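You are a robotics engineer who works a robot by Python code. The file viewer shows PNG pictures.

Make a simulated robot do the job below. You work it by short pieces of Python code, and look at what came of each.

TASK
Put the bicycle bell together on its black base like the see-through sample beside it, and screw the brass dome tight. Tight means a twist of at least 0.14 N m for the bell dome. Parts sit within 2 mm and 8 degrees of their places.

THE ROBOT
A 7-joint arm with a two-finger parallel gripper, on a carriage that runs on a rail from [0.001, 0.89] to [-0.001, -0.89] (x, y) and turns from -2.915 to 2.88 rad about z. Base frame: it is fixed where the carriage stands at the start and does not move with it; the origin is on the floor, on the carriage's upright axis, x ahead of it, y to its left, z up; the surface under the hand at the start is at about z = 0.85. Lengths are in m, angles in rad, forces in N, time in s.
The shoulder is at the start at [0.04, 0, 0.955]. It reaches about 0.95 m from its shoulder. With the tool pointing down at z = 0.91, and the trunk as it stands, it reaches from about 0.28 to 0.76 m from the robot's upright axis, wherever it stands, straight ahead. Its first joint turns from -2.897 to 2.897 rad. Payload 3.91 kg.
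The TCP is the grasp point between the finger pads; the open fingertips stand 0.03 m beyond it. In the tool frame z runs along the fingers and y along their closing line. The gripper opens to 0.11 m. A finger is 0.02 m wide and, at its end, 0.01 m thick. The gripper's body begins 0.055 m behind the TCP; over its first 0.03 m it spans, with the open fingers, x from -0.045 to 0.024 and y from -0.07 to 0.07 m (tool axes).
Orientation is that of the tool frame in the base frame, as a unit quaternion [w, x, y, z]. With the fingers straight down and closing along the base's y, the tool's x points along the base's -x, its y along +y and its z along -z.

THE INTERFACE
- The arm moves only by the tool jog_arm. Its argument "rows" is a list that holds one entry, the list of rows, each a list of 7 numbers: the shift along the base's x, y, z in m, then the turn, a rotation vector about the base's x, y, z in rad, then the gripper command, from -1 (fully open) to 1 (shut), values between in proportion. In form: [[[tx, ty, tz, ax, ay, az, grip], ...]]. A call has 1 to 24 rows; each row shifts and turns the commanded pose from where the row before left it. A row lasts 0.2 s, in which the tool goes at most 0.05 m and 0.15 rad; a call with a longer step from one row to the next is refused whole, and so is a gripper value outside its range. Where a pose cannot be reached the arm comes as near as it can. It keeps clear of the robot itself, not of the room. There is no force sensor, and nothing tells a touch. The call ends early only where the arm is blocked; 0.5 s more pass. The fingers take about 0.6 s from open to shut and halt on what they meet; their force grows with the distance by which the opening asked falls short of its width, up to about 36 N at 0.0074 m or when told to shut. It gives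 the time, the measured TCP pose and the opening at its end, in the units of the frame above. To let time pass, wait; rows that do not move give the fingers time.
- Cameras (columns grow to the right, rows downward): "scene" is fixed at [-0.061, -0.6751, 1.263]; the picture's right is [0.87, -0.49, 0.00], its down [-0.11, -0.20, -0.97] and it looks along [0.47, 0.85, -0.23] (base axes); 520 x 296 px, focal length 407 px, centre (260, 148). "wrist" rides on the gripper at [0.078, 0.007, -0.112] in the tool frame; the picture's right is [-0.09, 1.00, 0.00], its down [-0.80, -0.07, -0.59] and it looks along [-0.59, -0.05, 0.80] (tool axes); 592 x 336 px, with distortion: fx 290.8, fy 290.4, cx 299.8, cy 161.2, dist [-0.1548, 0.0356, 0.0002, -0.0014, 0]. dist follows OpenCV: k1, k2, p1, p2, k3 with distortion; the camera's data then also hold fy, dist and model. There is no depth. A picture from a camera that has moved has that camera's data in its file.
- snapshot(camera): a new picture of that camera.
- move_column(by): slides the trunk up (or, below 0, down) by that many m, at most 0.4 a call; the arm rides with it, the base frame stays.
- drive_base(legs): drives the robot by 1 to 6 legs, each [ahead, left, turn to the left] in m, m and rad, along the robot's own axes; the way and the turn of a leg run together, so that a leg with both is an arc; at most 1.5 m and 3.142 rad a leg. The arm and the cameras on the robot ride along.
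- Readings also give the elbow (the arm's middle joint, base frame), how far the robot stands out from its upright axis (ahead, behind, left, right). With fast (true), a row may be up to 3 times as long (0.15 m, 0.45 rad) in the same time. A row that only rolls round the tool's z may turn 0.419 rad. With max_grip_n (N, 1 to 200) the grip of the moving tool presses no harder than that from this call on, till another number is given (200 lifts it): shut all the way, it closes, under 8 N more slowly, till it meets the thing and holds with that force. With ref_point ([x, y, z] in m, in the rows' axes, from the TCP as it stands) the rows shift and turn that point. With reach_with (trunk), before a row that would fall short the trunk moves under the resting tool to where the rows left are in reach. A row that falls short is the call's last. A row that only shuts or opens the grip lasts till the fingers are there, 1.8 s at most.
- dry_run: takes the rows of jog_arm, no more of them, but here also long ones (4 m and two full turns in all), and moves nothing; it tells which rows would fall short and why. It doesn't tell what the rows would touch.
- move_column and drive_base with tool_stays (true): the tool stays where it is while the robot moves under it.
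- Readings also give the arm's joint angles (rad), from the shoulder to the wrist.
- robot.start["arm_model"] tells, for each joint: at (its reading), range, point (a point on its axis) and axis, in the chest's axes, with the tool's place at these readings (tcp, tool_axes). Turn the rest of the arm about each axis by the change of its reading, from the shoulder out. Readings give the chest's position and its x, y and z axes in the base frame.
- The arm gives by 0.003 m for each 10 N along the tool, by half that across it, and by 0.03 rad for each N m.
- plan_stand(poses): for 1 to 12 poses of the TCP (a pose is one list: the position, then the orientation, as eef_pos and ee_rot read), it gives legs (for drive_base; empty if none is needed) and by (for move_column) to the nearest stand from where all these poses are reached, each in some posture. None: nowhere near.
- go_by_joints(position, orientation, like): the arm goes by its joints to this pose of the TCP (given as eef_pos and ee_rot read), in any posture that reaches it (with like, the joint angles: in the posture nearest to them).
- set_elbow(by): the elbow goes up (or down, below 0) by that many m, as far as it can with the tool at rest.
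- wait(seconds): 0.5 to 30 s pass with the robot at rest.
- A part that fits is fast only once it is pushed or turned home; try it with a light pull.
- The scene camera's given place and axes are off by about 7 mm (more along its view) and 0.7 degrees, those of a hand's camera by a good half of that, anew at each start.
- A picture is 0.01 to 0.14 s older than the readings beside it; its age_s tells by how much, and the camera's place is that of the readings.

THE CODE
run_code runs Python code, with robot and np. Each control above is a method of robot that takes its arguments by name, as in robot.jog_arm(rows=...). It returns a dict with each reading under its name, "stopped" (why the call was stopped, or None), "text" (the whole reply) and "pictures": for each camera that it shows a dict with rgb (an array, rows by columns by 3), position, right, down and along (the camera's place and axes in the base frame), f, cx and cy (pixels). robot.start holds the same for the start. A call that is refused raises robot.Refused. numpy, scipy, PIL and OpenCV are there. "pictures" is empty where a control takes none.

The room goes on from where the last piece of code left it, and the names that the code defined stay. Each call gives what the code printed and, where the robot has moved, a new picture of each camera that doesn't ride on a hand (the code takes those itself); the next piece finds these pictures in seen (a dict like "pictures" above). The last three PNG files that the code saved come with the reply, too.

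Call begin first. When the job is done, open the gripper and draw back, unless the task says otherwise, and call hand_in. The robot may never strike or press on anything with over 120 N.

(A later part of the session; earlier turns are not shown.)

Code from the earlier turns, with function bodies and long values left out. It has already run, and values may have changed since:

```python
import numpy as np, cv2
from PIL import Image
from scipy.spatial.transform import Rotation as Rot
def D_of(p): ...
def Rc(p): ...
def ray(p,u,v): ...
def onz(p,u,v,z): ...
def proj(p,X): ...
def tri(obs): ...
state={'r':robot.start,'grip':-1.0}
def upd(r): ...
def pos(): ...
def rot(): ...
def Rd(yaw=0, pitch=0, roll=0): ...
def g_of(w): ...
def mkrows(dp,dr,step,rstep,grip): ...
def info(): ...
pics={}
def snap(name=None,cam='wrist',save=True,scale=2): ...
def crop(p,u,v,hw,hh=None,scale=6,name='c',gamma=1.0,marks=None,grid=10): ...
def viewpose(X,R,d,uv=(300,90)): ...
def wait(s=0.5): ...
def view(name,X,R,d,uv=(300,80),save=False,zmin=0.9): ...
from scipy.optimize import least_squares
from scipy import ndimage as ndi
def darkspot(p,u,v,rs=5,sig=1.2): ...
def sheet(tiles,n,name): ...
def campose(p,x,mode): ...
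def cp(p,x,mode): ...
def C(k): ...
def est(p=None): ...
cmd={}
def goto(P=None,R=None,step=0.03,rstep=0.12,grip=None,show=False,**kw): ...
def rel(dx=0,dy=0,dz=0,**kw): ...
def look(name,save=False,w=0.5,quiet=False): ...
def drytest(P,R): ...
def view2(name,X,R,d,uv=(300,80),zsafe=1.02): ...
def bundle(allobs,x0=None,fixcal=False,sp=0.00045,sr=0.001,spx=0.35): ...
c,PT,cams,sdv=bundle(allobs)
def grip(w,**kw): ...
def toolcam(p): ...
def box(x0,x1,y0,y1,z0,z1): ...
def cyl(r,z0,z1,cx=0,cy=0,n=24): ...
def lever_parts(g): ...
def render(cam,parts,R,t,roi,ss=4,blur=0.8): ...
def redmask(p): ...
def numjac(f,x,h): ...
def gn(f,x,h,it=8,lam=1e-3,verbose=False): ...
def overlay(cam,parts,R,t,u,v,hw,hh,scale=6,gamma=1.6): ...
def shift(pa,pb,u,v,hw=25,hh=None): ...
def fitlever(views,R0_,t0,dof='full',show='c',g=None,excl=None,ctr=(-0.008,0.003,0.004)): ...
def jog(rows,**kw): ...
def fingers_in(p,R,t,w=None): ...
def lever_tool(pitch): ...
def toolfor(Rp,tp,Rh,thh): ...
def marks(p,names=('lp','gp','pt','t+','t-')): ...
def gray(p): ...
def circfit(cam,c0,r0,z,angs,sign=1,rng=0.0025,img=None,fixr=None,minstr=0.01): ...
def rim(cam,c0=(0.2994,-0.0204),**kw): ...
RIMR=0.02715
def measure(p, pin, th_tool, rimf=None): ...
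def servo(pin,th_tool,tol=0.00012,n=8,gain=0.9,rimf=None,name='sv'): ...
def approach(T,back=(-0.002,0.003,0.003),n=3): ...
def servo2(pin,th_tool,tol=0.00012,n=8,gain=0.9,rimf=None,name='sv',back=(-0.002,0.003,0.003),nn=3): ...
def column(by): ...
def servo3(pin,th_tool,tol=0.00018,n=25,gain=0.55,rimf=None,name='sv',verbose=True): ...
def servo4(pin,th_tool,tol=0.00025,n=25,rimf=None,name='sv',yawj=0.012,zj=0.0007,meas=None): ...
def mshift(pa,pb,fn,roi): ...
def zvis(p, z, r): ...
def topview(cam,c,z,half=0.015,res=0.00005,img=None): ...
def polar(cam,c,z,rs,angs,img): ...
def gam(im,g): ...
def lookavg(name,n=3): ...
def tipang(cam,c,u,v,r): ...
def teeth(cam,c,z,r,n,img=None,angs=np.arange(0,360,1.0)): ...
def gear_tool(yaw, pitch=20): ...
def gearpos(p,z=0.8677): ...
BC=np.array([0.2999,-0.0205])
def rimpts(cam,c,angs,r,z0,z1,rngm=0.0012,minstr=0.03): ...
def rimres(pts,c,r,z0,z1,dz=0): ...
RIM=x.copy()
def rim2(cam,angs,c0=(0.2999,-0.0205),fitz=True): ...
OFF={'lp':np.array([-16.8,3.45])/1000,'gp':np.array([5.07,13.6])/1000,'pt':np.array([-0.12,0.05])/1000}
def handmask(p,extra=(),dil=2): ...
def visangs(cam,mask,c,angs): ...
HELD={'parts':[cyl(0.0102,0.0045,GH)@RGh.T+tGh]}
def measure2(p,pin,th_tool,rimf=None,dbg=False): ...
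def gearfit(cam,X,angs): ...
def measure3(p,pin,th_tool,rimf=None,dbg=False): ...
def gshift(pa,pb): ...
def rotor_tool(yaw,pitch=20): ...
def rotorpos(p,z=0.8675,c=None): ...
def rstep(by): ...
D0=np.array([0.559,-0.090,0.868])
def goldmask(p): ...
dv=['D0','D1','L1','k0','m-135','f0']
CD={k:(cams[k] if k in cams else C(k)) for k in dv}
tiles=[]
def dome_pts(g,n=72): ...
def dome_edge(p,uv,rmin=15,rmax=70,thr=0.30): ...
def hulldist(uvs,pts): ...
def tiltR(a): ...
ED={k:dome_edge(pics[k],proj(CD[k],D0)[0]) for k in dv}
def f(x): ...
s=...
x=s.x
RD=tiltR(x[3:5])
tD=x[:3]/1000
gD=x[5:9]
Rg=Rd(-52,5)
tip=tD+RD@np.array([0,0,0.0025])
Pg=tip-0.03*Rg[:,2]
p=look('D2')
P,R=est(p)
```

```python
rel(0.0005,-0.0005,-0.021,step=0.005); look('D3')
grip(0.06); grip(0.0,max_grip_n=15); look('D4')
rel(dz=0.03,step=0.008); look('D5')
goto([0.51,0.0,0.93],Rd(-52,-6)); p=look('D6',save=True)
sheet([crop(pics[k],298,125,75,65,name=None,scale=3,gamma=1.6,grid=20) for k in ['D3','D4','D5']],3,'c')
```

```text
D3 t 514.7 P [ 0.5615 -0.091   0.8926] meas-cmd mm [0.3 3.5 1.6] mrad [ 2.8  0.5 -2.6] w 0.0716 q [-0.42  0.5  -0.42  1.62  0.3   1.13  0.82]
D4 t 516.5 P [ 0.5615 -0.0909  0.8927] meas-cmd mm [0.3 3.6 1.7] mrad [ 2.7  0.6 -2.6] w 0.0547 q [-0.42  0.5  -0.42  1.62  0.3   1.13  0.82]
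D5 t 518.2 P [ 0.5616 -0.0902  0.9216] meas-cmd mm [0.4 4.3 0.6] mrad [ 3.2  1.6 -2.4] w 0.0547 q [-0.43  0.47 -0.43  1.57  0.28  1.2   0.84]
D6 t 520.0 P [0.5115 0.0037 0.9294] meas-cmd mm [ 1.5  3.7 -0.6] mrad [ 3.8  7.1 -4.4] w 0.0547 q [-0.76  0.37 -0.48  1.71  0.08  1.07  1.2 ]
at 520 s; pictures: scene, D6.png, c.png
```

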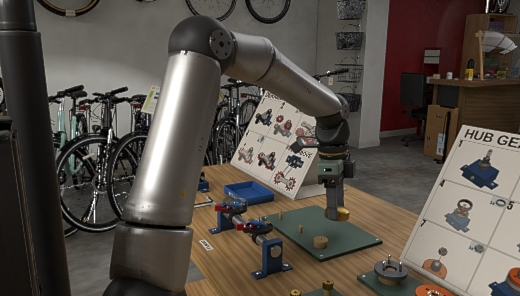

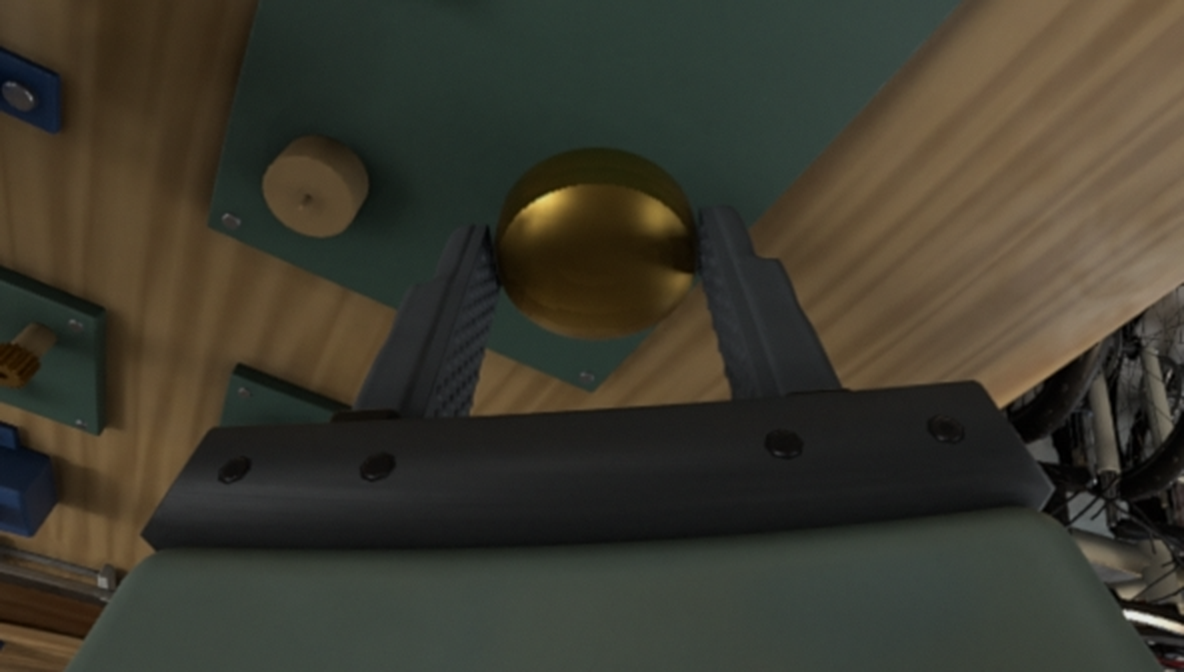

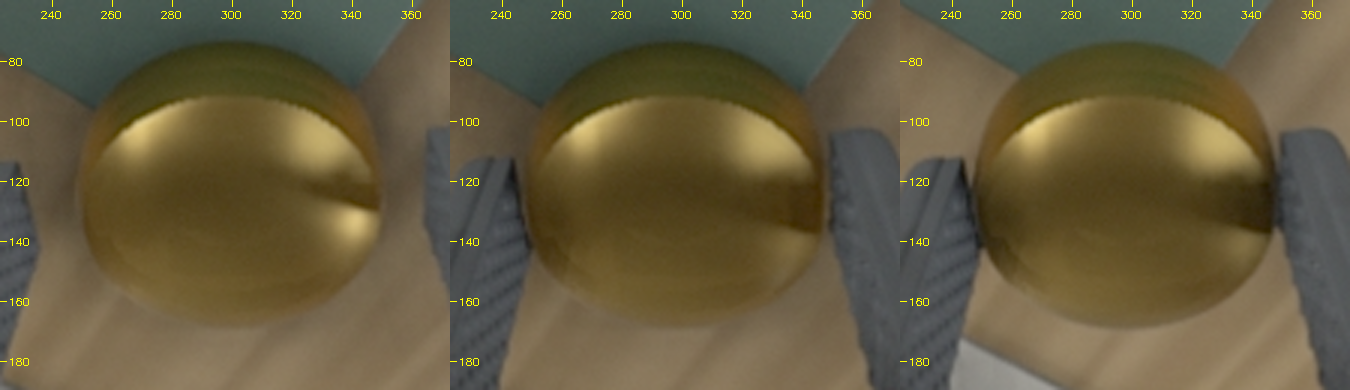

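```python
P,R=est(pics['D4']); RDh=R.T@RD; tDh=R.T@(tD-P); P,R=est(pics['D6']); X=P+R@tDh; print(X,(R@RDh)[:,2])
rel(dz=-(X[2]-0.86)+0.005,step=0.008); p=look('D7'); P,R=est(p); X=P+R@tDh; print(X)
column(-(X[2]-0.86)+0.0003); p=look('D8'); print(shift(pics['D7'],p,298,85,30,14))
grip(0.075); p=look('D9'); print(shift(pics['D8'],p,298,85,30,14))
column(0.02); grip(0.11)
DM=np.r_[X[:2],0.868]
view2('E0',DM,Rd(-40,-30),0.2,(300,90),zsafe=0.96)
view2('E1',DM,Rd(20,0),0.19,(300,70),zsafe=0.97)
view2('E2',DM,Rd(90,-30),0.2,(300,90),zsafe=0.97)
sheet([crop(pics[k],298,85,60,55,name=None,scale=4,gamma=1.6,grid=20) for k in ['E0','E1','E2']],3,'c')
```

```text
[5.14106957e-01 8.27948455e-04 8.94412710e-01] [-0.00424359 -0.00451199  0.99998082]
D7 t 521.7 P [0.5116 0.0018 0.9005] meas-cmd mm [ 1.6  1.8 -0.1] mrad [ 1.7  7.2 -3.7] w 0.0547 q [-0.75  0.4  -0.47  1.75  0.1   1.    1.18]
[ 0.51413339 -0.00116911  0.86557521]
D8 t 522.9 P [0.5129 0.003  0.8962] meas-cmd mm [2.9 3.  0.9] mrad [ 3.1  7.2 -3.7] w 0.0547 q [-0.77  0.4  -0.49  1.75  0.11  1.    1.18]
[-0.58 -0.42  0.99]
D9 t 523.9 P [0.5129 0.003  0.8962] meas-cmd mm [2.9 3.  0.8] mrad [ 3.1  7.2 -3.7] w 0.075 q [-0.77  0.4  -0.48  1.75  0.11  1.    1.18]
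[-0.18 -0.47  1.  ]
E0 t 528.7 P [0.4874 0.0243 0.9312] meas-cmd mm [ 0.2  3.7 -0.3] mrad [-2.8  1.5 -6.4] w 0.11 q [-1.08  0.31 -0.55  1.92 -0.46  0.85  1.56]
E1 t 533.1 P [0.5319 0.0076 0.9357] meas-cmd mm [0.9 4.7 0.1] mrad [-3.7  4.1 -5.9] w 0.11 q [-0.53  0.42 -0.25  1.62  0.11  1.13 -0.09]
E2 t 537.9 P [ 0.5155 -0.0321  0.9293] meas-cmd mm [ 0.8  3.7 -2.3] mrad [-2.9 -0.6 -1.7] w 0.11 q [-0.09  0.33 -0.03  1.84  0.63  1.02 -1.85]
at 538 s; pictures: scene, c.png
```

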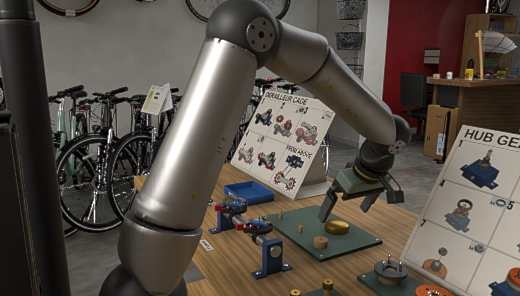

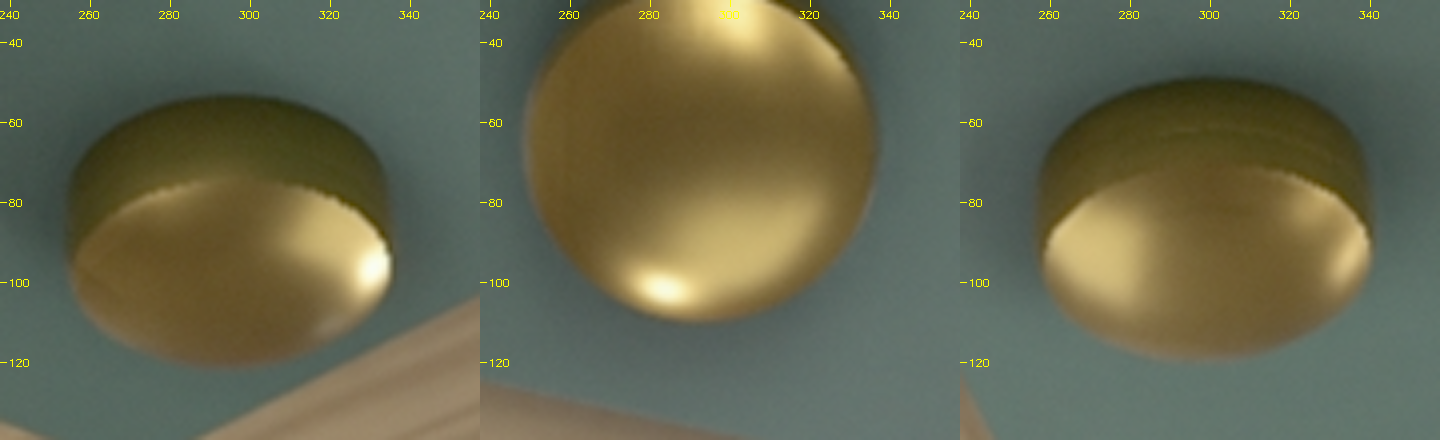

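```python
def goldmask2(p):
    f=p['rgb'].astype(float); return (f[...,0]+0.3*f[...,1]-1.3*f[...,2])/(f.sum(2)/3+10)
def dome_edge2(p,uv,angs=np.arange(0,360,5),rmin=15,rmax=75,thr=0.05,mask=None):
    m=ndi.gaussian_filter(goldmask2(p),0.6); out=[]
    for a in np.radians(angs):
        rr=np.arange(rmin,rmax,0.2); U=uv[0]+rr*np.cos(a); V=uv[1]+rr*np.sin(a)
        pr=ndi.map_coordinates(m,[V,U],order=1,mode='nearest'); idx=np.where(pr<thr)[0]
        if len(idx)==0: continue
        i=idx[0]; w=slice(max(i-14,0),i+8); d=-np.gradient(pr)[w]; j=w.start+d.argmax()
        if V[j]<2 or U[j]<2 or V[j]>195: continue
        if mask is not None and mask[int(V[j]),int(U[j])]: continue
        out.append((U[j],V[j]))
    return np.array(out)
dv=['E0','E1','E2']; CD={k:C(k) for k in dv}; ED={k:dome_edge2(pics[k],proj(CD[k],DM)[0]) for k in dv}
def f(x):
    X=dome_pts(x[3:7])+x[:3]/1000
    return np.concatenate([hulldist(proj(CD[k],X)+x[7+2*i:9+2*i],ED[k]) for i,k in enumerate(dv)]+[x[7:]*1.2,[(x[2]-859.3)*3]])
s=least_squares(f,np.r_[DM[:2]*1000,859.5,27,27,15,6,np.zeros(6)],loss='soft_l1',f_scale=0.5); x=s.x; print(np.round(x,2),np.median(np.abs(s.fun)))
tDM=x[:3]/1000; gD=x[3:7]
sheet([overlay(CD[k],[dome_pts(gD)],np.eye(3),tDM,298,80,60,55,4) for k in dv],3,'c')
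# sample dome outline points
SP={'s90':[(255,108),(256,96),(258,123),(265,133),(280,141.5),(298,144.5),(320,141.5),(335,132),(343.5,118),(343,104),(340,88)],
    's135':[(256,108),(258,124),(266,135),(282,144),(300,146.5),(320,143),(334,134),(341,120),(340,98)],
    's-90':[(252.5,100),(255,116),(264,128),(280,136),(297,138.5),(316,135),(331,125),(339,111),(339.5,98)],
    's170':[(257.5,116),(262,133),(274,145),(300,152),(326,145),(340,131),(345.5,114)]}
def f(z): 
    X=dome_pts(gD)+np.array([0.29985,0.0894,z[0]/1000]); return np.concatenate([hulldist(proj(cams[k],X),np.array(v)) for k,v in SP.items()])
s=least_squares(f,[925.]); print('sample dome rim z',s.x,np.round(s.fun,1))
sheet([overlay(cams[k],[dome_pts(gD)],np.eye(3),np.array([0.29985,0.0894,s.x[0]/1000]),298,103,55,55,5,gamma=2) for k in ['s90','s135','s-90']],3,'c1')
```

```text
[ 5.1446e+02 -6.5000e-01  8.5931e+02  2.7650e+01  2.6580e+01  1.4810e+01
 -9.2200e+00 -9.2000e-01  6.2000e-01  2.8000e-01  8.0000e-02 -4.2000e-01
  1.0000e-01] 0.3019399597498591
sample dome rim z [925.91551665] [ 0.2 -0.2 -1.8 -1.5  0.8  2.1  2.5  0.5  0.7  0.8  1.5  0.9 -0.5 -2.8
 -1.8 -1.3 -1.3 -2.5 -2.2 -1.5  1.4  0.5  0.7  1.   1.5  1.5  0.6  0.4
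  1.   0.5  0.2  0.4  0.1 -0.6 -1.1  0.7]
at 538 s; pictures: c.png, c1.png
```

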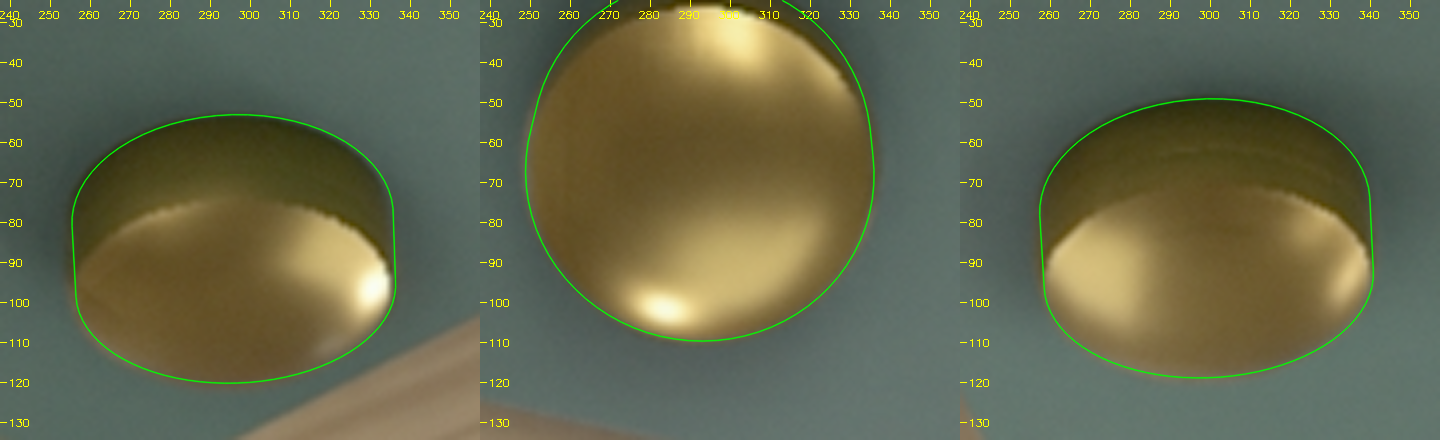

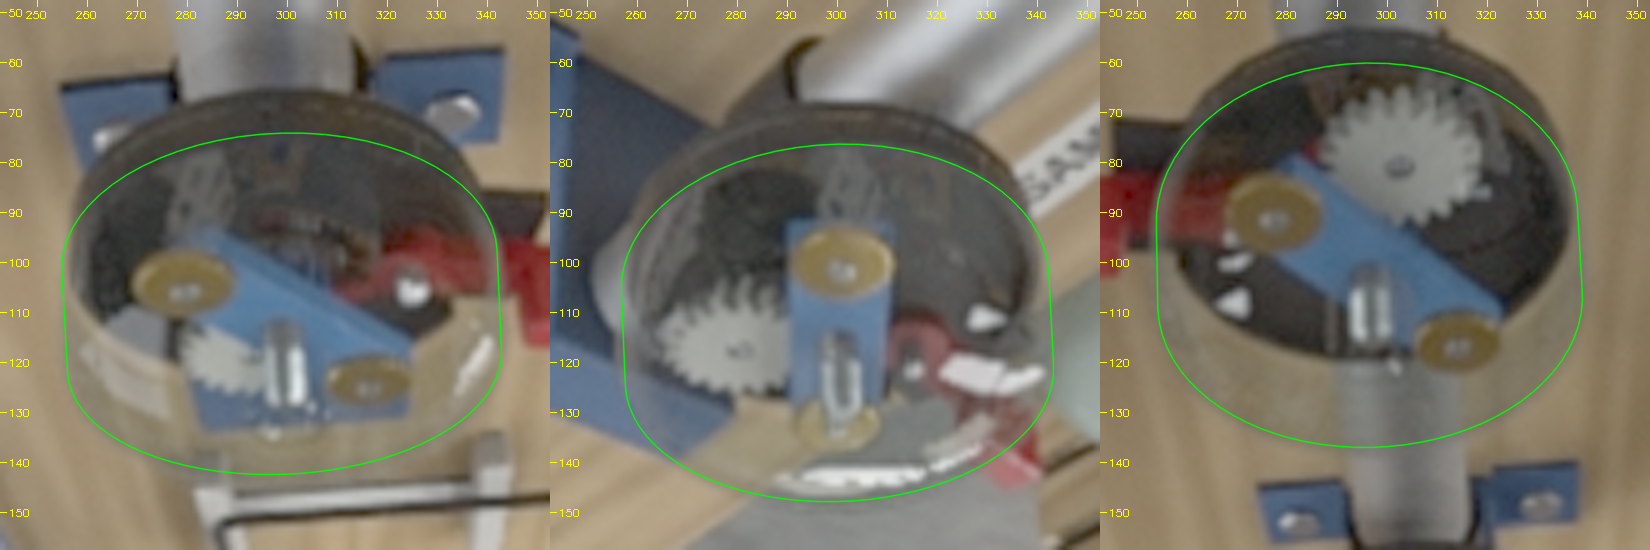

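```python
gD=np.array([27.65,26.6,14.8,6.0])
rel(dz=0.04); grip(0.068)
goto([tDM[0]-0.001,tDM[1]-0.0035,0.95],Rd(-20)); goto([tDM[0]-0.001,tDM[1]-0.0035,0.912],step=0.01); p=look('F0')
P,R=est(p); print('dome in tool',np.round(R.T@(tDM-P)*1000,1))
# trim tilt so the fingers are truly vertical
def trim(p):
    P,R=est(p); a=np.cross(R[:,2],[0,0,-1]); goto(None,Rot.from_rotvec(a).as_matrix()@cmd['R'])
trim(p); p=look('F0'); P,R=est(p); print('z axis',R[:,2],'dome in tool',np.round(R.T@(tDM-P)*1000,1))
column(0.897-P[2]); p=look('F1'); P,R=est(p); print('dome in tool',np.round(R.T@(tDM-P)*1000,1))
grip(0.059); grip(0.0,max_grip_n=10); look('F2'); grip(0.064)
def roll(deg,step=0.3,grip=None,**kw):
    # turn about the tool's own axis; deg>0 is anticlockwise seen from above
    g=state['grip'] if grip is None else grip
    n=int(max(1,np.ceil(abs(np.radians(deg))/step))); ax=-cmd['R'][:,2]
    return jog([[0,0,0,*map(float,ax*np.radians(deg)/n),g]]*n,**kw)
roll(90); look('F3'); grip(0.059); grip(0.0,max_grip_n=10); look('F4')
sheet([crop(pics[k],298,120,75,65,name=None,scale=3,gamma=1.6,grid=20) for k in ['F1','F2','F3','F4']],2,'c')
print(shift(pics['F2'],pics['F4'],298,80,40,12))
```

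```text
F0 t 546.6 P [ 0.5134 -0.0012  0.9125] meas-cmd mm [-0.1  3.   0.5] mrad [0.8 1.7 1.8] w 0.0681 q [-0.61  0.4  -0.35  1.73  0.16  1.04  0.56]
dome in tool [-0.9  0.9 53.2]
F0 t 547.4 P [ 0.5134 -0.0012  0.9125] meas-cmd mm [-0.1  3.   0.5] mrad [1.5 3.4 1.8] w 0.0681 q [-0.61  0.4  -0.35  1.73  0.16  1.04  0.56]
z axis [-1.70671970e-03  7.75161893e-04 -9.99998243e-01] dome in tool [-0.9  0.9 53.2]
F1 t 548.8 P [ 0.5138 -0.0025  0.897 ] meas-cmd mm [0.3 1.7 0.5] mrad [1.3 3.  0.3] w 0.0681 q [-0.62  0.4  -0.37  1.73  0.16  1.04  0.55]
dome in tool [-0.1  1.9 37.7]
F2 t 550.6 P [ 0.5138 -0.0024  0.897 ] meas-cmd mm [0.4 1.7 0.5] mrad [1.4 2.9 0.3] w 0.0555 q [-0.62  0.4  -0.37  1.73  0.16  1.04  0.55]
F3 t 553.3 P [ 5.150e-01 -4.000e-04  8.978e-01] meas-cmd mm [1.6 3.7 1.3] mrad [-0.5  1.9 -0.5] w 0.0645 q [-0.37  0.38 -0.04  1.73  0.02  1.03 -0.89]
F4 t 555.2 P [ 5.150e-01 -4.000e-04  8.978e-01] meas-cmd mm [1.6 3.7 1.3] mrad [-0.5  1.9 -0.6] w 0.0556 q [-0.37  0.38 -0.04  1.73  0.02  1.03 -0.89]
[36.33  5.52  0.78]
at 555 s; pictures: scene, c.png
```

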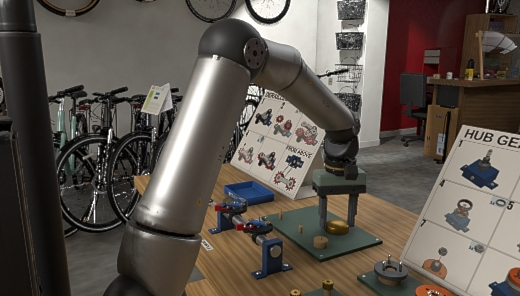

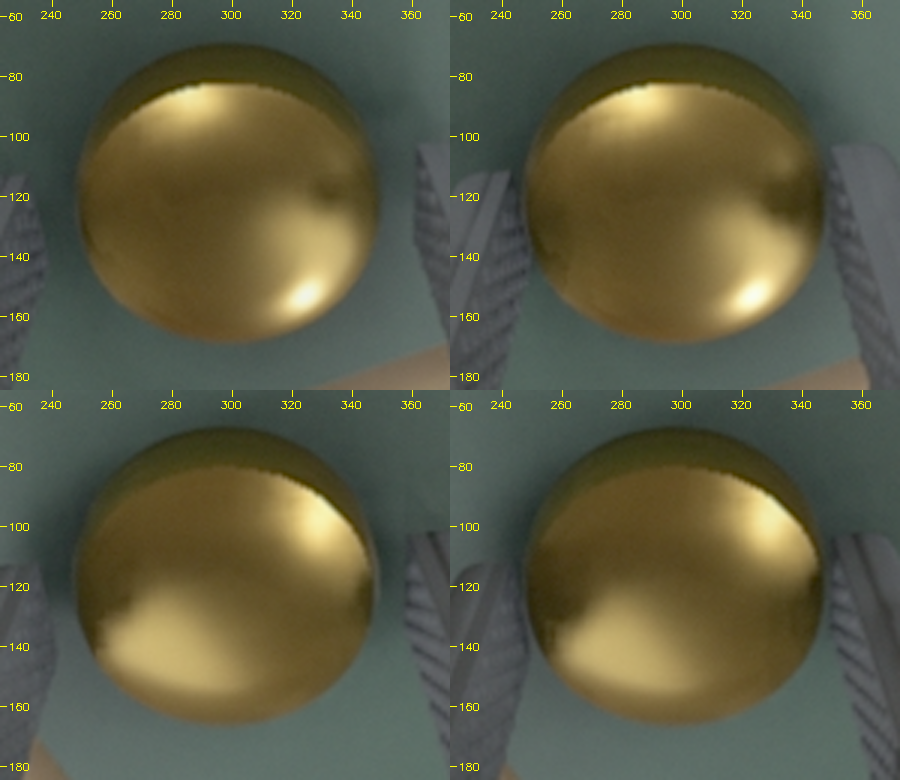

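```python
DP=dome_pts(gD); FL=np.diag([-1.,1,-1])
def dome_tool(p,t0,free=(0,1),ret=False):
    # dome bottom centre in the tool frame (dome axis along the tool axis)
    tc=toolcam(p); t0=np.array(t0,float); uv=proj(tc,t0+[0,0,-0.008])[0]
    m=handmask(p,dil=1) if p['w']<0.06 else handmask(p,dil=0)
    E=dome_edge2(p,uv,rmin=30,rmax=70,mask=m)
    def tt(x):
        t=t0.copy(); t[list(free)]+=x/1000; return t
    s=least_squares(lambda x:hulldist(proj(tc,DP@FL.T+tt(x)),E),np.zeros(len(free)),loss='cauchy',f_scale=0.4)
    return (tt(s.x),np.median(np.abs(s.fun)),len(E))
for k in ['F1','F2','F3','F4']:
    t,m,n=dome_tool(pics[k],[0,0,est(pics[k])[0][2]-0.8593]); print(k,np.round(t*1000,2),round(m,2),n)
t4=t
grip(0.062); grip(0.0,max_grip_n=5); wait(1.0); p=look('F5'); t,_,_=dome_tool(p,t4,free=(2,)); print(np.round(t*1000,2)); t5=t
for i in range(5):
    column(-0.001); p=look('sv',quiet=True); t,m,n=dome_tool(p,t5,free=(2,))
    print('cmd %d mm: slid %.2f mm'%(i+1,(t5[2]-t[2])*1000),'meas z %.4f'%est(p)[0][2],p['w'],round(m,2))
grip(0.064); p=look('sv',quiet=True); t,m,n=dome_tool(p,t5,free=(2,)); print('released: %.2f mm'%((t5[2]-t[2])*1000),'meas z %.4f'%est(p)[0][2])
```

```text
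F1 [-0.1   0.44 37.68] 0.34 72
F2 [-2.000e-02 -2.100e-01  3.768e+01] 0.35 65
F3 [ 0.94 -0.07 38.5 ] 0.29 72
F4 [ 0.95 -0.27 38.5 ] 0.24 65
F5 t 558.7 P [ 5.150e-01 -4.000e-04  8.977e-01] meas-cmd mm [1.6 3.7 1.3] mrad [-0.5  2.  -0.6] w 0.0558 q [-0.37  0.38 -0.04  1.73  0.02  1.03 -0.89]
[ 0.95 -0.27 38.58]
cmd 1 mm: slid 0.10 mm meas z 0.8978 0.0558 0.28
cmd 2 mm: slid 0.76 mm meas z 0.8973 0.0558 0.23
cmd 3 mm: slid 2.31 mm meas z 0.8949 0.0558 0.28
cmd 4 mm: slid 3.10 mm meas z 0.8938 0.0558 0.27
cmd 5 mm: slid 3.71 mm meas z 0.8938 0.0557 0.23
released: 4.91 mm meas z 0.8925
at 566 s; pictures: scene
```

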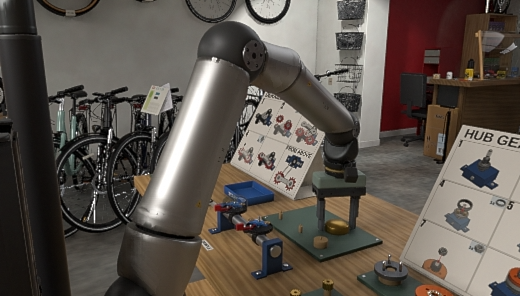

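```python
column(0.008); column(-0.001)
grip(0.0,max_grip_n=15); wait(1.0); p=look('F6'); t,_,_=dome_tool(p,t4+[0,0,0.002],free=(2,)); print(np.round(t*1000,2)); t5=t
for i in range(7):
    column(-0.001); p=look('sv',quiet=True); t,m,n=dome_tool(p,t5,free=(2,))
    print('cmd %d mm: slid %.2f mm'%(i+1,(t5[2]-t[2])*1000),'meas z %.4f'%est(p)[0][2],p['w'],round(m,2))
grip(0.064); p=look('sv',quiet=True); t,m,n=dome_tool(p,t5,free=(2,)); print('released: %.2f mm'%((t5[2]-t[2])*1000),'meas z %.4f'%est(p)[0][2])
```

```text
F6 t 569.4 P [ 5.147e-01 -9.000e-04  9.011e-01] meas-cmd mm [1.2 3.3 2.6] mrad [-0.6  0.5  0.5] w 0.0539 q [-0.39  0.38 -0.06  1.73  0.03  1.03 -0.9 ]
[ 0.95 -0.27 42.19]
cmd 1 mm: slid -0.03 mm meas z 0.9011 0.0539 0.22
cmd 2 mm: slid -0.08 mm meas z 0.9011 0.0539 0.26
cmd 3 mm: slid 0.04 mm meas z 0.9011 0.0539 0.34
cmd 4 mm: slid -0.04 mm meas z 0.9011 0.0539 0.29
cmd 5 mm: slid 0.01 mm meas z 0.9011 0.0539 0.23
cmd 6 mm: slid -0.04 mm meas z 0.9011 0.0539 0.27
cmd 7 mm: slid 0.36 mm meas z 0.8999 0.0545 0.17
released: 8.25 mm meas z 0.8921
at 578 s; pictures: scene
```

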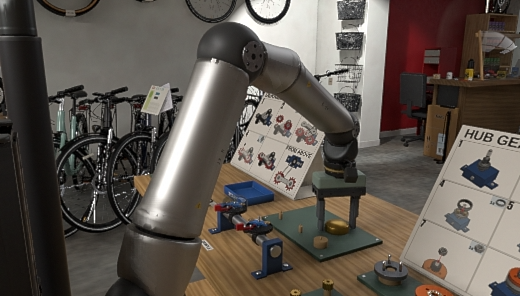

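```python
column(0.005)
for i in range(10):
    p=look('F7',quiet=True); P,R=est(p); t,m,n=dome_tool(p,[0,0,P[2]-0.8593]); print(np.round(t*1000,2),np.round(R[:,2],4))
    if abs(t[0])<0.0003 and abs(t[1])<0.001: break
    d=R@np.array([t[0],t[1]+0.00025,0])*0.7; rel(d[0],d[1],0)
grip(0.059); grip(0.0,max_grip_n=15); p=look('F8'); P,R=est(p); tDh,m,n=dome_tool(p,[0,0,P[2]-0.8593]); print(np.round(tDh*1000,2),R[:,2]); RDh=R.T@np.eye(3)
column(0.02); p=look('F9'); print(np.round(dome_tool(p,tDh)[0]*1000,2))
sheet([crop(pics[k],298,120,75,65,name=None,scale=4,gamma=1.6,grid=20) for k in ['F8','F9']],2,'c')
```

```text
[ 0.62 -0.4  38.77] [ 4.6e-03  3.0e-04 -1.0e+00]
[ 0.78  0.66 38.08] [ 4.6e-03  5.0e-04 -1.0e+00]
[ 0.08 -0.46 37.9 ] [ 4.4e-03 -6.0e-04 -1.0e+00]
F8 t 582.8 P [ 0.5136 -0.0019  0.8962] meas-cmd mm [ 1.   3.  -0.2] mrad [ 0.1 -2.6  0.9] w 0.0551 q [-0.39  0.38 -0.07  1.74  0.03  1.02 -0.9 ]
[ 0.31 -0.16 36.95] [ 4.33574397e-03 -6.03626026e-04 -9.99990418e-01]
F9 t 584.3 P [ 0.5139 -0.0014  0.9164] meas-cmd mm [ 1.3  3.5 -0.1] mrad [ 1.2 -3.2  1. ] w 0.0551 q [-0.39  0.38 -0.07  1.74  0.03  1.03 -0.9 ]
[ 0.34 -0.18 36.95]
at 584 s; pictures: scene, c.png
```

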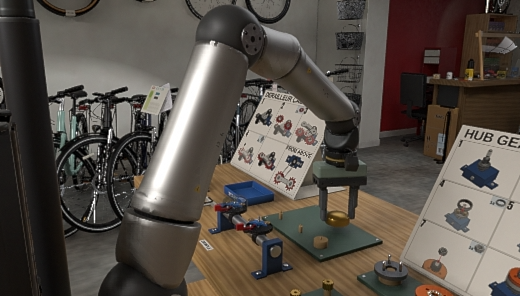

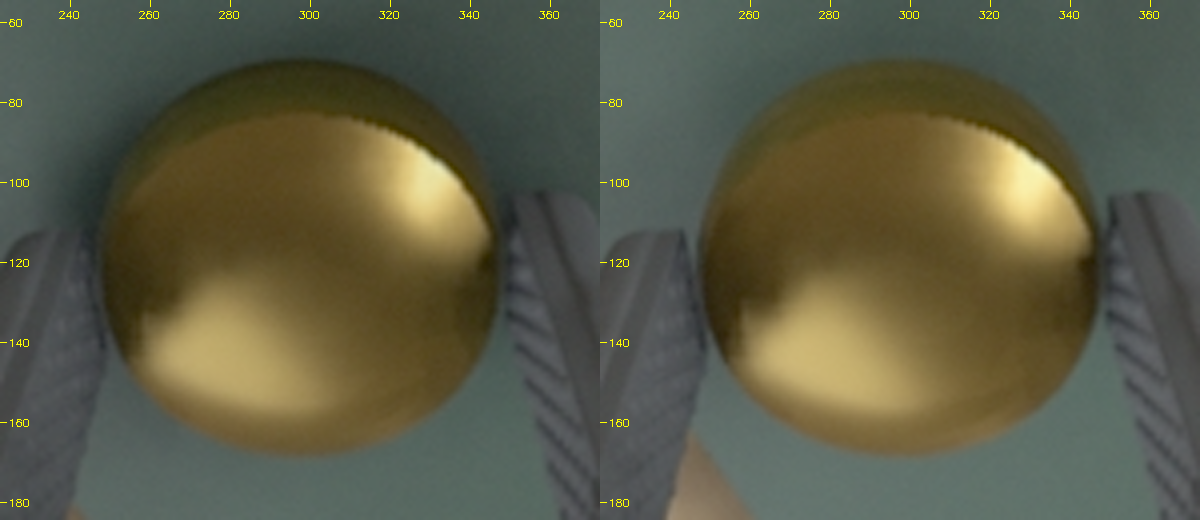

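```python
rel(dz=0.09); goto([0.40,-0.01,1.03],Rd(120))
Rv=Rd(178); tilt=Rot.from_rotvec([-0.001,0.003,0]).as_matrix()
goto([BC[0]-0.001,BC[1]-0.003,1.02],Rv); goto([BC[0]-0.001,BC[1]-0.003,0.948+tDh[2]],step=0.01); p=look('M0')
HELD['parts']=[DP@FL.T+tDh]
def measure4(p,pin,th_tool,rimf=None,dbg=False):
    cam=C(p); P,R=est(p); mask=handmask(p,HELD['parts'],dil=2)
    angs=visangs(cam,mask,BC,np.arange(-162,141,2.0))
    y,pts,rs=rim2(cam,angs,fitz=False)
    X=P+R@th_tool
    if dbg:
        print('n',len(pts),'med res %.3f'%np.median(np.abs(rs)),'y',np.round(y*1000,2),'axis',np.round((R@RDh)[:,2],4))
        mk=[proj(cam,q[2]+q[3]*0.1)[0] for q in pts]
        crop(p,298,105,70,65,name=dbg,scale=6,gamma=2.0,marks=mk)
    return y[:2]+OFF[pin]-X[:2],X[2],RIMR,np.median(np.abs(rs))
print(measure4(p,'pt',tDh,dbg='c'))
```

```text
M0 t 591.6 P [ 0.2982 -0.0195  0.985 ] meas-cmd mm [-0.7  4.   0.1] mrad [ 1.6 -4.4 -1.5] w 0.0551 q [-0.47 -0.21  0.05  2.23  0.01  1.11 -2.59]
n 68 med res 0.107 y [299.79 -20.33  -0.  ] axis [-0.0051  0.0027  1.    ]
(array([ 0.0010317 , -0.00103532]), np.float64(0.9480800491155033), 0.02715, np.float64(0.10655794976419976))
at 592 s; pictures: scene, c.png
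```

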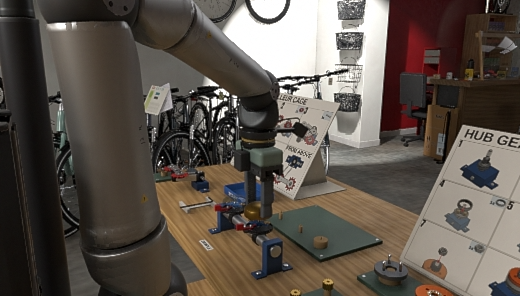

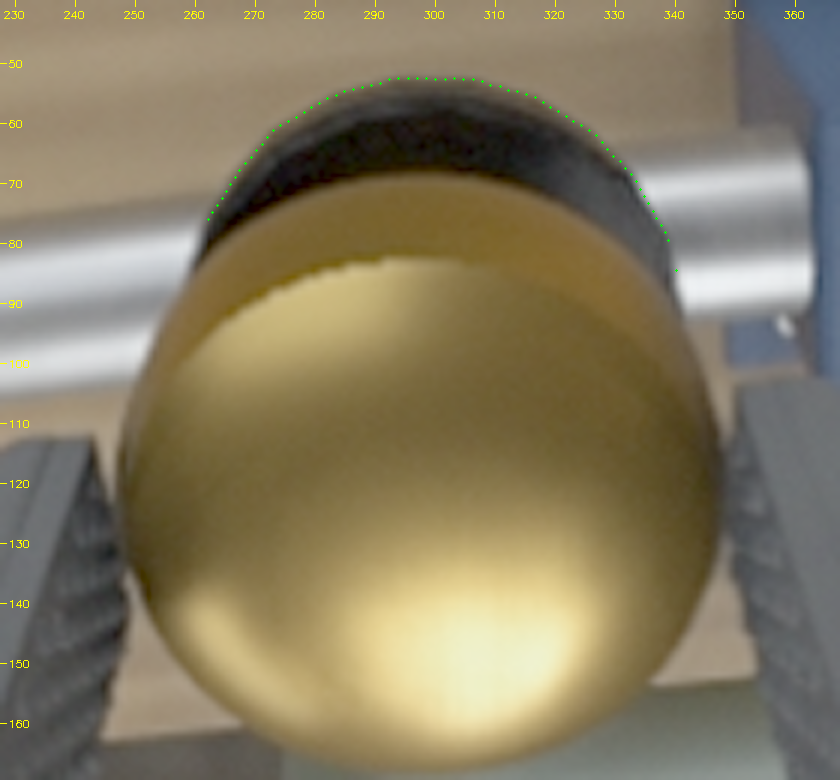

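```python
rel(0.001,-0.001,0)
for i in range(9):
    roll(-30 if i else -8,step=0.15); p=look('sv',quiet=True); P,R=est(p)
    try:
        e,z,_,m=measure4(p,'pt',tDh); print('yaw %.0f'%np.degrees(np.arctan2(-R[0,1],R[1,1])),'err',np.round(e*1000,2),'tool',np.round(R[:2,:2].T@e*1000,2),'z %.4f'%z,'m %.2f'%m,'read',np.round((BC-(P+R@tDh)[:2])*1000,1),'axis',np.round((R@RDh)[:2,2],4),np.round(p['q'],2))
    except Exception as ex: print(ex)
```

```text
yaw 170 err [-0.24 -0.28] tool [-0.18  0.32] z 0.9475 m 0.12 read [-0.1 -0.6] axis [-0.0072  0.0028] [-0.45 -0.2   0.06  2.23  0.01  1.11 -2.46]
yaw 140 err [-0.95  0.06] tool [-0.77  0.56] z 0.9481 m 0.10 read [-0.7 -0.3] axis [-0.0037  0.0042] [-0.38 -0.2   0.12  2.23  0.02  1.11 -1.95]
yaw 110 err [-1.33  0.7 ] tool [-1.11  1.02] z 0.9488 m 0.06 read [-1.6 -0. ] axis [0.0055 0.0012] [-0.31 -0.2   0.17  2.22  0.04  1.12 -1.45]
yaw 80 err [-0.63  1.09] tool [-0.96  0.81] z 0.9477 m 0.10 read [-0.6  0.5] axis [0.0038 0.0004] [-0.25 -0.21  0.23  2.23  0.05  1.12 -0.94]
yaw 50 err [-1.29  0.92] tool [0.12 1.58] z 0.9471 m 0.08 read [-0.3  0.5] axis [0.0047 0.0022] [-0.18 -0.21  0.29  2.23  0.06  1.12 -0.43]
yaw 20 err [-1.01  0.96] tool [0.63 1.24] z 0.9483 m 0.11 read [-1.1  1.7] axis [0.0025 0.0001] [-0.11 -0.21  0.35  2.23  0.08  1.12  0.08]
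yaw -10 err [-0.27  0.46] tool [0.35 0.41] z 0.9476 m 0.23 read [-0.2  0.1] axis [0.0027 0.    ] [-0.04 -0.22  0.41  2.23  0.09  1.12  0.58]
yaw -40 err [-1.5   0.47] tool [ 1.45 -0.61] z 0.9482 m 0.06 read [-1.3  0.9] axis [ 0.0034 -0.0016] [ 0.04 -0.22  0.47  2.22  0.11  1.12  1.08]
yaw -70 err [-1.72  0.24] tool [ 0.81 -1.53] z 0.9484 m 0.09 read [-1.1  0.2] axis [ 0.002  -0.0021] [ 0.12 -0.23  0.54  2.22  0.13  1.13  1.58]
at 606 s; pictures: scene
```

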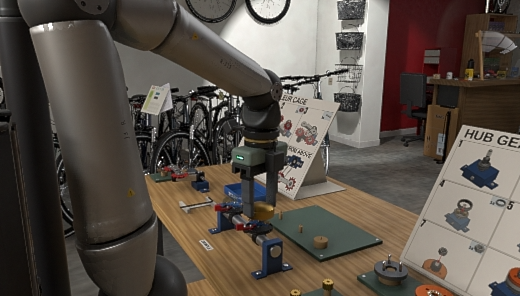

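```python
roll(250,step=0.35); roll(-30,step=0.15)
def servo5(tol=0.0002,n=25):
    log=[]; hist=[]
    for i in range(n):
        p=look('sv',quiet=True); e,z,r,m=measure4(p,'pt',tDh); log.append('(%.2f,%.2f)'%tuple(e*1000))
        if np.linalg.norm(e)<tol or i==n-1: break
        hist.append(cmd['P'][:2]+e); tgt=np.mean(hist[-3:],0)
        goto(np.r_[tgt,cmd['P'][2]],Rot.from_euler('z',-2,degrees=True).as_matrix()@cmd['R'])
    print(' '.join(log)); P,R=est(p)
    print('err',np.round(e*1000,2),'z %.4f'%z,'yaw %.0f'%np.degrees(np.arctan2(-R[0,1],R[1,1])),'axis',np.round((R@RDh)[:2,2],4),'cmd',np.round(cmd['P']*1000,2))
    return p,e,z
p=look('sv'); e,z,_,_=measure4(p,'pt',tDh); rel(e[0],e[1],0)
column(0.9405-z)
p,e,z=servo5()
print(np.round(dome_tool(p,tDh)[0]*1000,2)); print(measure4(p,'pt',tDh,dbg='c'))
```

```text
sv t 611.1 P [ 0.3019 -0.0193  0.9857] meas-cmd mm [2.  5.2 0.7] mrad [-0.3  1.9 -1.9] w 0.0551 q [-0.44 -0.2   0.06  2.23  0.02  1.11 -2.12]
(0.08,1.03) (-0.53,-0.33) (0.46,-0.85) (0.14,0.09)
err [0.14 0.09] z 0.9392 yaw 144 axis [0.0015 0.0022] cmd [298.   -23.9  976.74]
[ 1.97 -0.86 36.95]
n 50 med res 0.077 y [300.58 -19.62  -0.  ] axis [0.0015 0.0022 1.    ]
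(array([1.41356312e-04, 8.69067337e-05]), np.float64(0.9392325215343784), 0.02715, np.float64(0.07709431306515517))
at 616 s; pictures: scene, c.png
```

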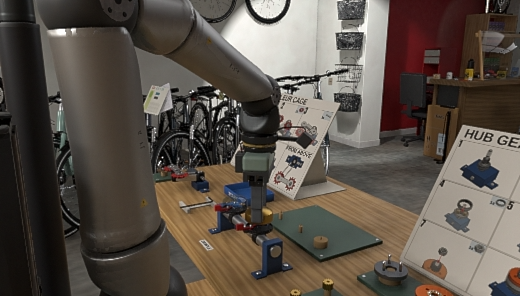

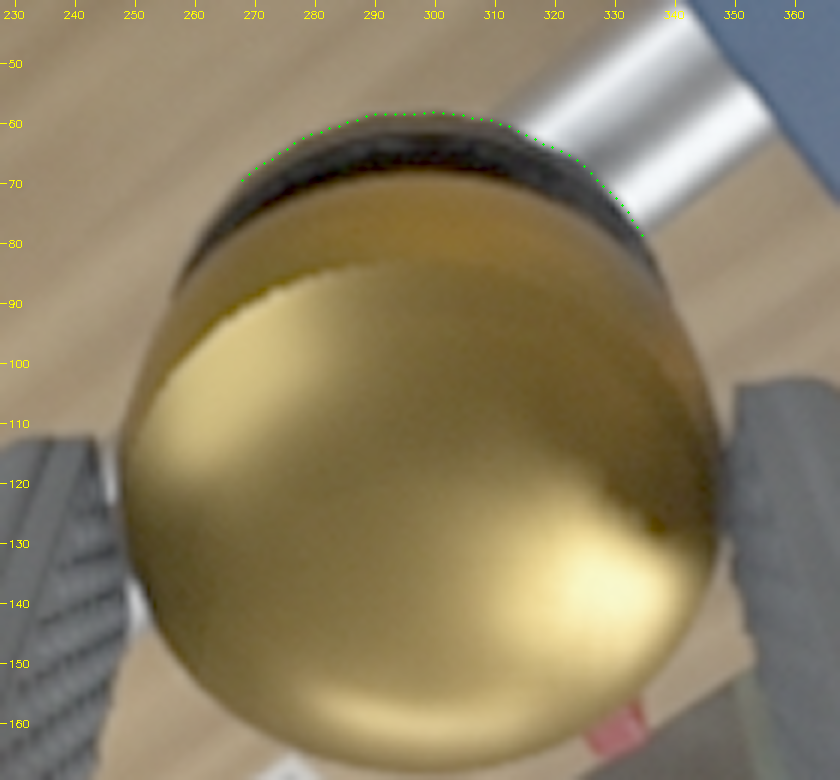

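```python
def near_edge(p,us=np.arange(278,319,4)):
    r_=ndi.gaussian_filter(p['rgb'][...,0].astype(float)-0.6*p['rgb'][...,2],0.6); out=[]
    for u in us:
        v0=68.3+((u-298)/20.)**2*4.3; vv=np.arange(v0-3.5,v0+3.5,0.1); d=np.gradient(ndi.map_coordinates(r_,[vv,np.full(len(vv),u)],order=3)); out.append(vv[d.argmax()]-v0)
    out=np.array(out); return round(float(np.median(out)),2),round(float(np.polyfit(us-298,out,1)[0]),3)
print([near_edge(q) for q in (pics['F9'],pics['M0'],p)])
def bgmotion(pa,pb,maxv=150):
    # camera motion (tool-frame translation and roll) from the bench and fixture texture between two close pictures
    a=cv2.cvtColor(np.uint8(pa['rgb']),cv2.COLOR_RGB2GRAY); b=cv2.cvtColor(np.uint8(pb['rgb']),cv2.COLOR_RGB2GRAY)
    m=1-np.maximum(handmask(pa,HELD['parts'],dil=9),handmask(pb,HELD['parts'],dil=9)); m[185:]=0; m[:8]=0; m[:,:8]=0; m[:,-8:]=0
    pts=cv2.goodFeaturesToTrack(a,250,0.01,6,mask=m,blockSize=5)
    af=a.astype(np.float32); bf=b.astype(np.float32); bn=np.uint8(np.clip(bf*(af[m>0].mean()/bf[m>0].mean()),0,255))
    q,st,er=cv2.calcOpticalFlowPyrLK(a,bn,pts,None,winSize=(13,13),maxLevel=2,criteria=(3,40,0.003))
    return pts[st[:,0]==1,0],q[st[:,0]==1,0]
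def rimdz(pref,p):
    # height change assuming no sideways move: fit the base's near edge with the reference camera lowered
    cam=C(pref); mask=handmask(pref,HELD['parts'],dil=1); angs=visangs(cam,mask,BC,np.arange(-162,141,2.0))
    y,_,_=rim2(cam,angs,fitz=False); q=dict(cam); q['rgb']=p['rgb']; dz=cmd['P'][2]-pref['cP'][2]; best=[]
    for d0 in (dz,dz+0.002):
        d=d0
        for it in range(2):
            q['position']=cam['position']+[0,0,d]; pts=rimpts(q,y[:2],angs,RIM[2],RIM[3],RIM[4],0.0012)
            s=least_squares(lambda x:rimres(pts,y[:2],RIM[2],RIM[3],RIM[4],-x[0]/1000),[0.],loss='cauchy',f_scale=0.12); d+=s.x[0]/1000
        best.append((s.cost/len(pts),d))
    return min(best)[1]
pref=p; zs=z
for i in range(12):
    column(-0.001); p=look('sv',quiet=True); dz=rimdz(pref,p); dc=cmd['P'][2]-pref['cP'][2]; P,R=est(p)
    print('cmd %.1f pic %.2f read %.2f'%(dc*1000,dz*1000,((P+R@tDh)[2]-zs)*1000),'rim z %.4f'%(zs+dz),near_edge(p),p['w'])
    if dz-dc>0.0012: break
crop(p,298,105,70,65,name='c',scale=6,gamma=2.0)
```

```text
[(1.3, 0.019), (-0.0, 0.007), (-0.0, 0.01)]
cmd -1.0 pic -0.74 read -0.27 rim z 0.9385 (-0.0, 0.011) 0.0551
cmd -2.0 pic -2.06 read -1.32 rim z 0.9372 (-0.0, 0.005) 0.0551
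cmd -3.0 pic -3.12 read -2.36 rim z 0.9361 (-0.1, 0.006) 0.0551
cmd -4.0 pic -4.01 read -3.30 rim z 0.9352 (-0.0, 0.001) 0.0551
cmd -5.0 pic -5.24 read -4.92 rim z 0.9340 (0.1, 0.0) 0.0551
cmd -6.0 pic -6.31 read -5.84 rim z 0.9329 (0.1, -0.004) 0.0551
cmd -7.0 pic -7.16 read -6.55 rim z 0.9321 (0.2, -0.001) 0.0551
cmd -8.0 pic -9.28 read -8.23 rim z 0.9299 (-0.2, 0.004) 0.0555
cmd -9.0 pic -9.27 read -8.22 rim z 0.9300 (-0.3, 0.003) 0.0555
cmd -10.0 pic -9.30 read -8.22 rim z 0.9299 (-0.2, 0.003) 0.0555
cmd -11.0 pic -9.31 read -8.23 rim z 0.9299 (-0.3, 0.005) 0.0555
at 628 s; pictures: scene, c.png
```

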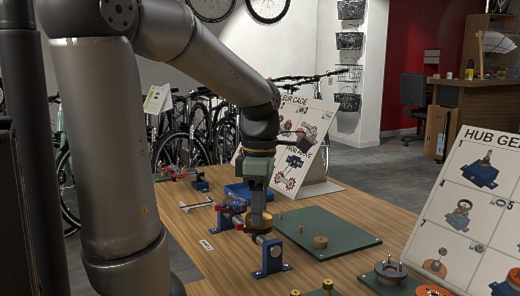

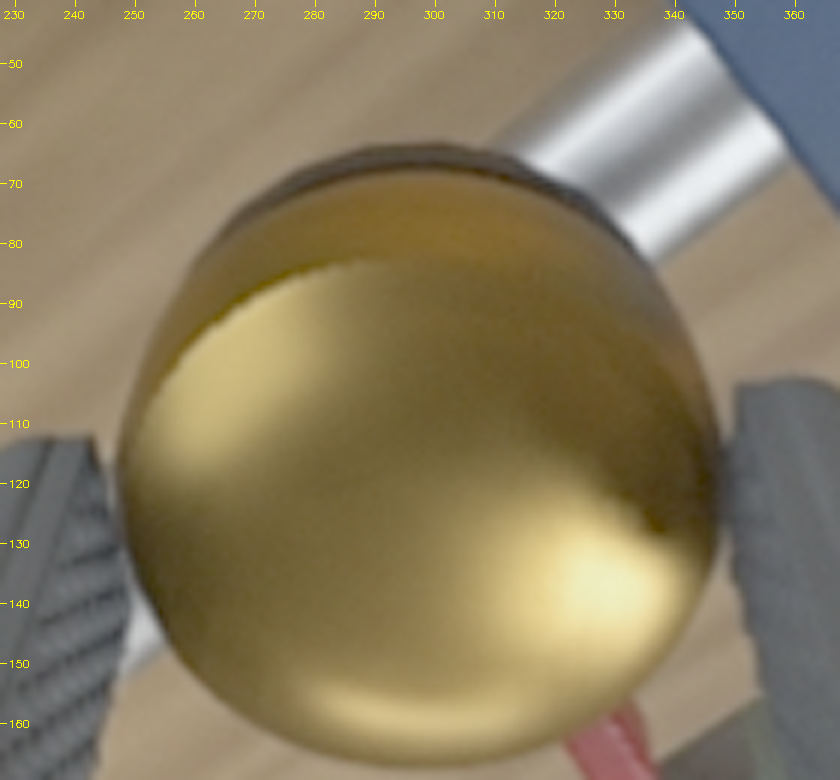

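```python
column(0.0018)
def status(name='sv'):
    p=look(name,quiet=True); P,R=est(p)
    try: e,z,_,m=measure4(p,'pt',tDh)
    except Exception as ex: e=np.array([np.nan]*2); z=(P+R@tDh)[2]
    print('yaw %.0f'%np.degrees(np.arctan2(-R[0,1],R[1,1])),'tool err',np.round(R[:2,:2].T@e*1000,2),'z %.4f'%z,'cmdz %.4f'%(cmd['P'][2]-tDh[2]),'edge',near_edge(p),'w',p['w'],'axis',np.round((R@RDh)[:2,2],3),'yawlag %.1f'%(Rot.from_matrix(R@cmd['R'].T).as_rotvec()[2]*1000),'q7 %.2f'%p['q'][6])
    return p
tiles=[]; p=status()
for i in range(4):
    roll(-30,step=0.1); p=status(); tiles.append(crop(p,298,105,65,65,name=None,scale=3,gamma=2.0,grid=20))
sheet(tiles,4,'c')
```

```text
yaw 144 tool err [nan nan] z 0.9310 cmdz 0.9306 edge (-0.2, 0.003) w 0.0555 axis [-0.     0.002] yawlag -0.1 q7 -2.02
yaw 114 tool err [nan nan] z 0.9308 cmdz 0.9306 edge (-0.2, 0.005) w 0.0555 axis [0.    0.007] yawlag -5.2 q7 -1.50
yaw 84 tool err [nan nan] z 0.9309 cmdz 0.9306 edge (-0.3, 0.008) w 0.0555 axis [0.005 0.005] yawlag -2.9 q7 -0.99
yaw 54 tool err [nan nan] z 0.9303 cmdz 0.9306 edge (-0.3, 0.011) w 0.0555 axis [ 0.004 -0.001] yawlag 0.4 q7 -0.49
yaw 24 tool err [nan nan] z 0.9303 cmdz 0.9306 edge (-0.3, -0.035) w 0.0555 axis [ 0.002 -0.003] yawlag -5.3 q7 0.02
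at 637 s; pictures: scene, c.png
```

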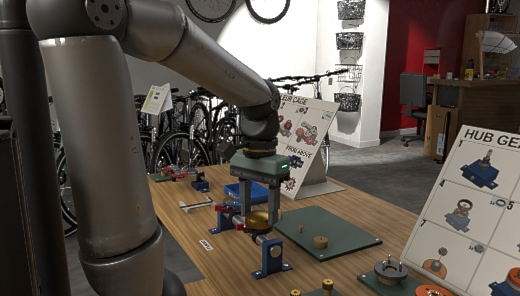

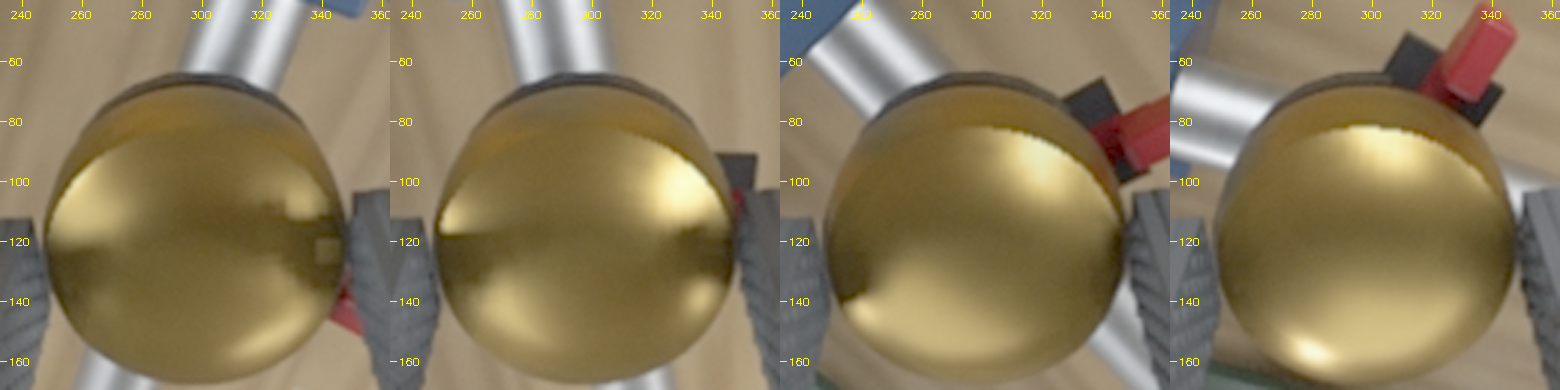

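```python
grip(0.0,max_grip_n=7); column(-0.0012); p=status()
for i in range(3):
    roll(-45,step=0.12); p=status()
pa=p
column(0.0025); p=status()
print('bg shift',shift(pa,p,360,60,40,40),shift(pa,p,230,60,40,40))
column(-0.0025); p=status()
crop(p,298,105,70,65,name='c',scale=6,gamma=2.0)
```

```text
yaw 24 tool err [-0.1  -0.34] z 0.9309 cmdz 0.9294 edge (-0.3, -0.035) w 0.0553 axis [-0.001 -0.003] yawlag -8.1 q7 0.02
yaw -21 tool err [nan nan] z 0.9310 cmdz 0.9294 edge (0.1, 0.003) w 0.0553 axis [ 0.003 -0.005] yawlag -4.3 q7 0.77
yaw -66 tool err [nan nan] z 0.9305 cmdz 0.9294 edge (1.4, 0.005) w 0.0553 axis [-0.005 -0.008] yawlag -3.2 q7 1.52
yaw -111 tool err [nan nan] z 0.9300 cmdz 0.9294 edge (1.5, 0.01) w 0.0553 axis [-0.004 -0.001] yawlag -5.1 q7 2.26
yaw -111 tool err [nan nan] z 0.9313 cmdz 0.9319 edge (1.1, 0.008) w 0.0556 axis [-0.004  0.001] yawlag -3.0 q7 2.26
bg shift [-0.21 -0.56  1.  ] [ 0.06 -0.66  1.  ]
yaw -111 tool err [nan nan] z 0.9313 cmdz 0.9294 edge (1.1, 0.011) w 0.0556 axis [-0.005 -0.001] yawlag -3.0 q7 2.26
at 648 s; pictures: scene, c.png
```

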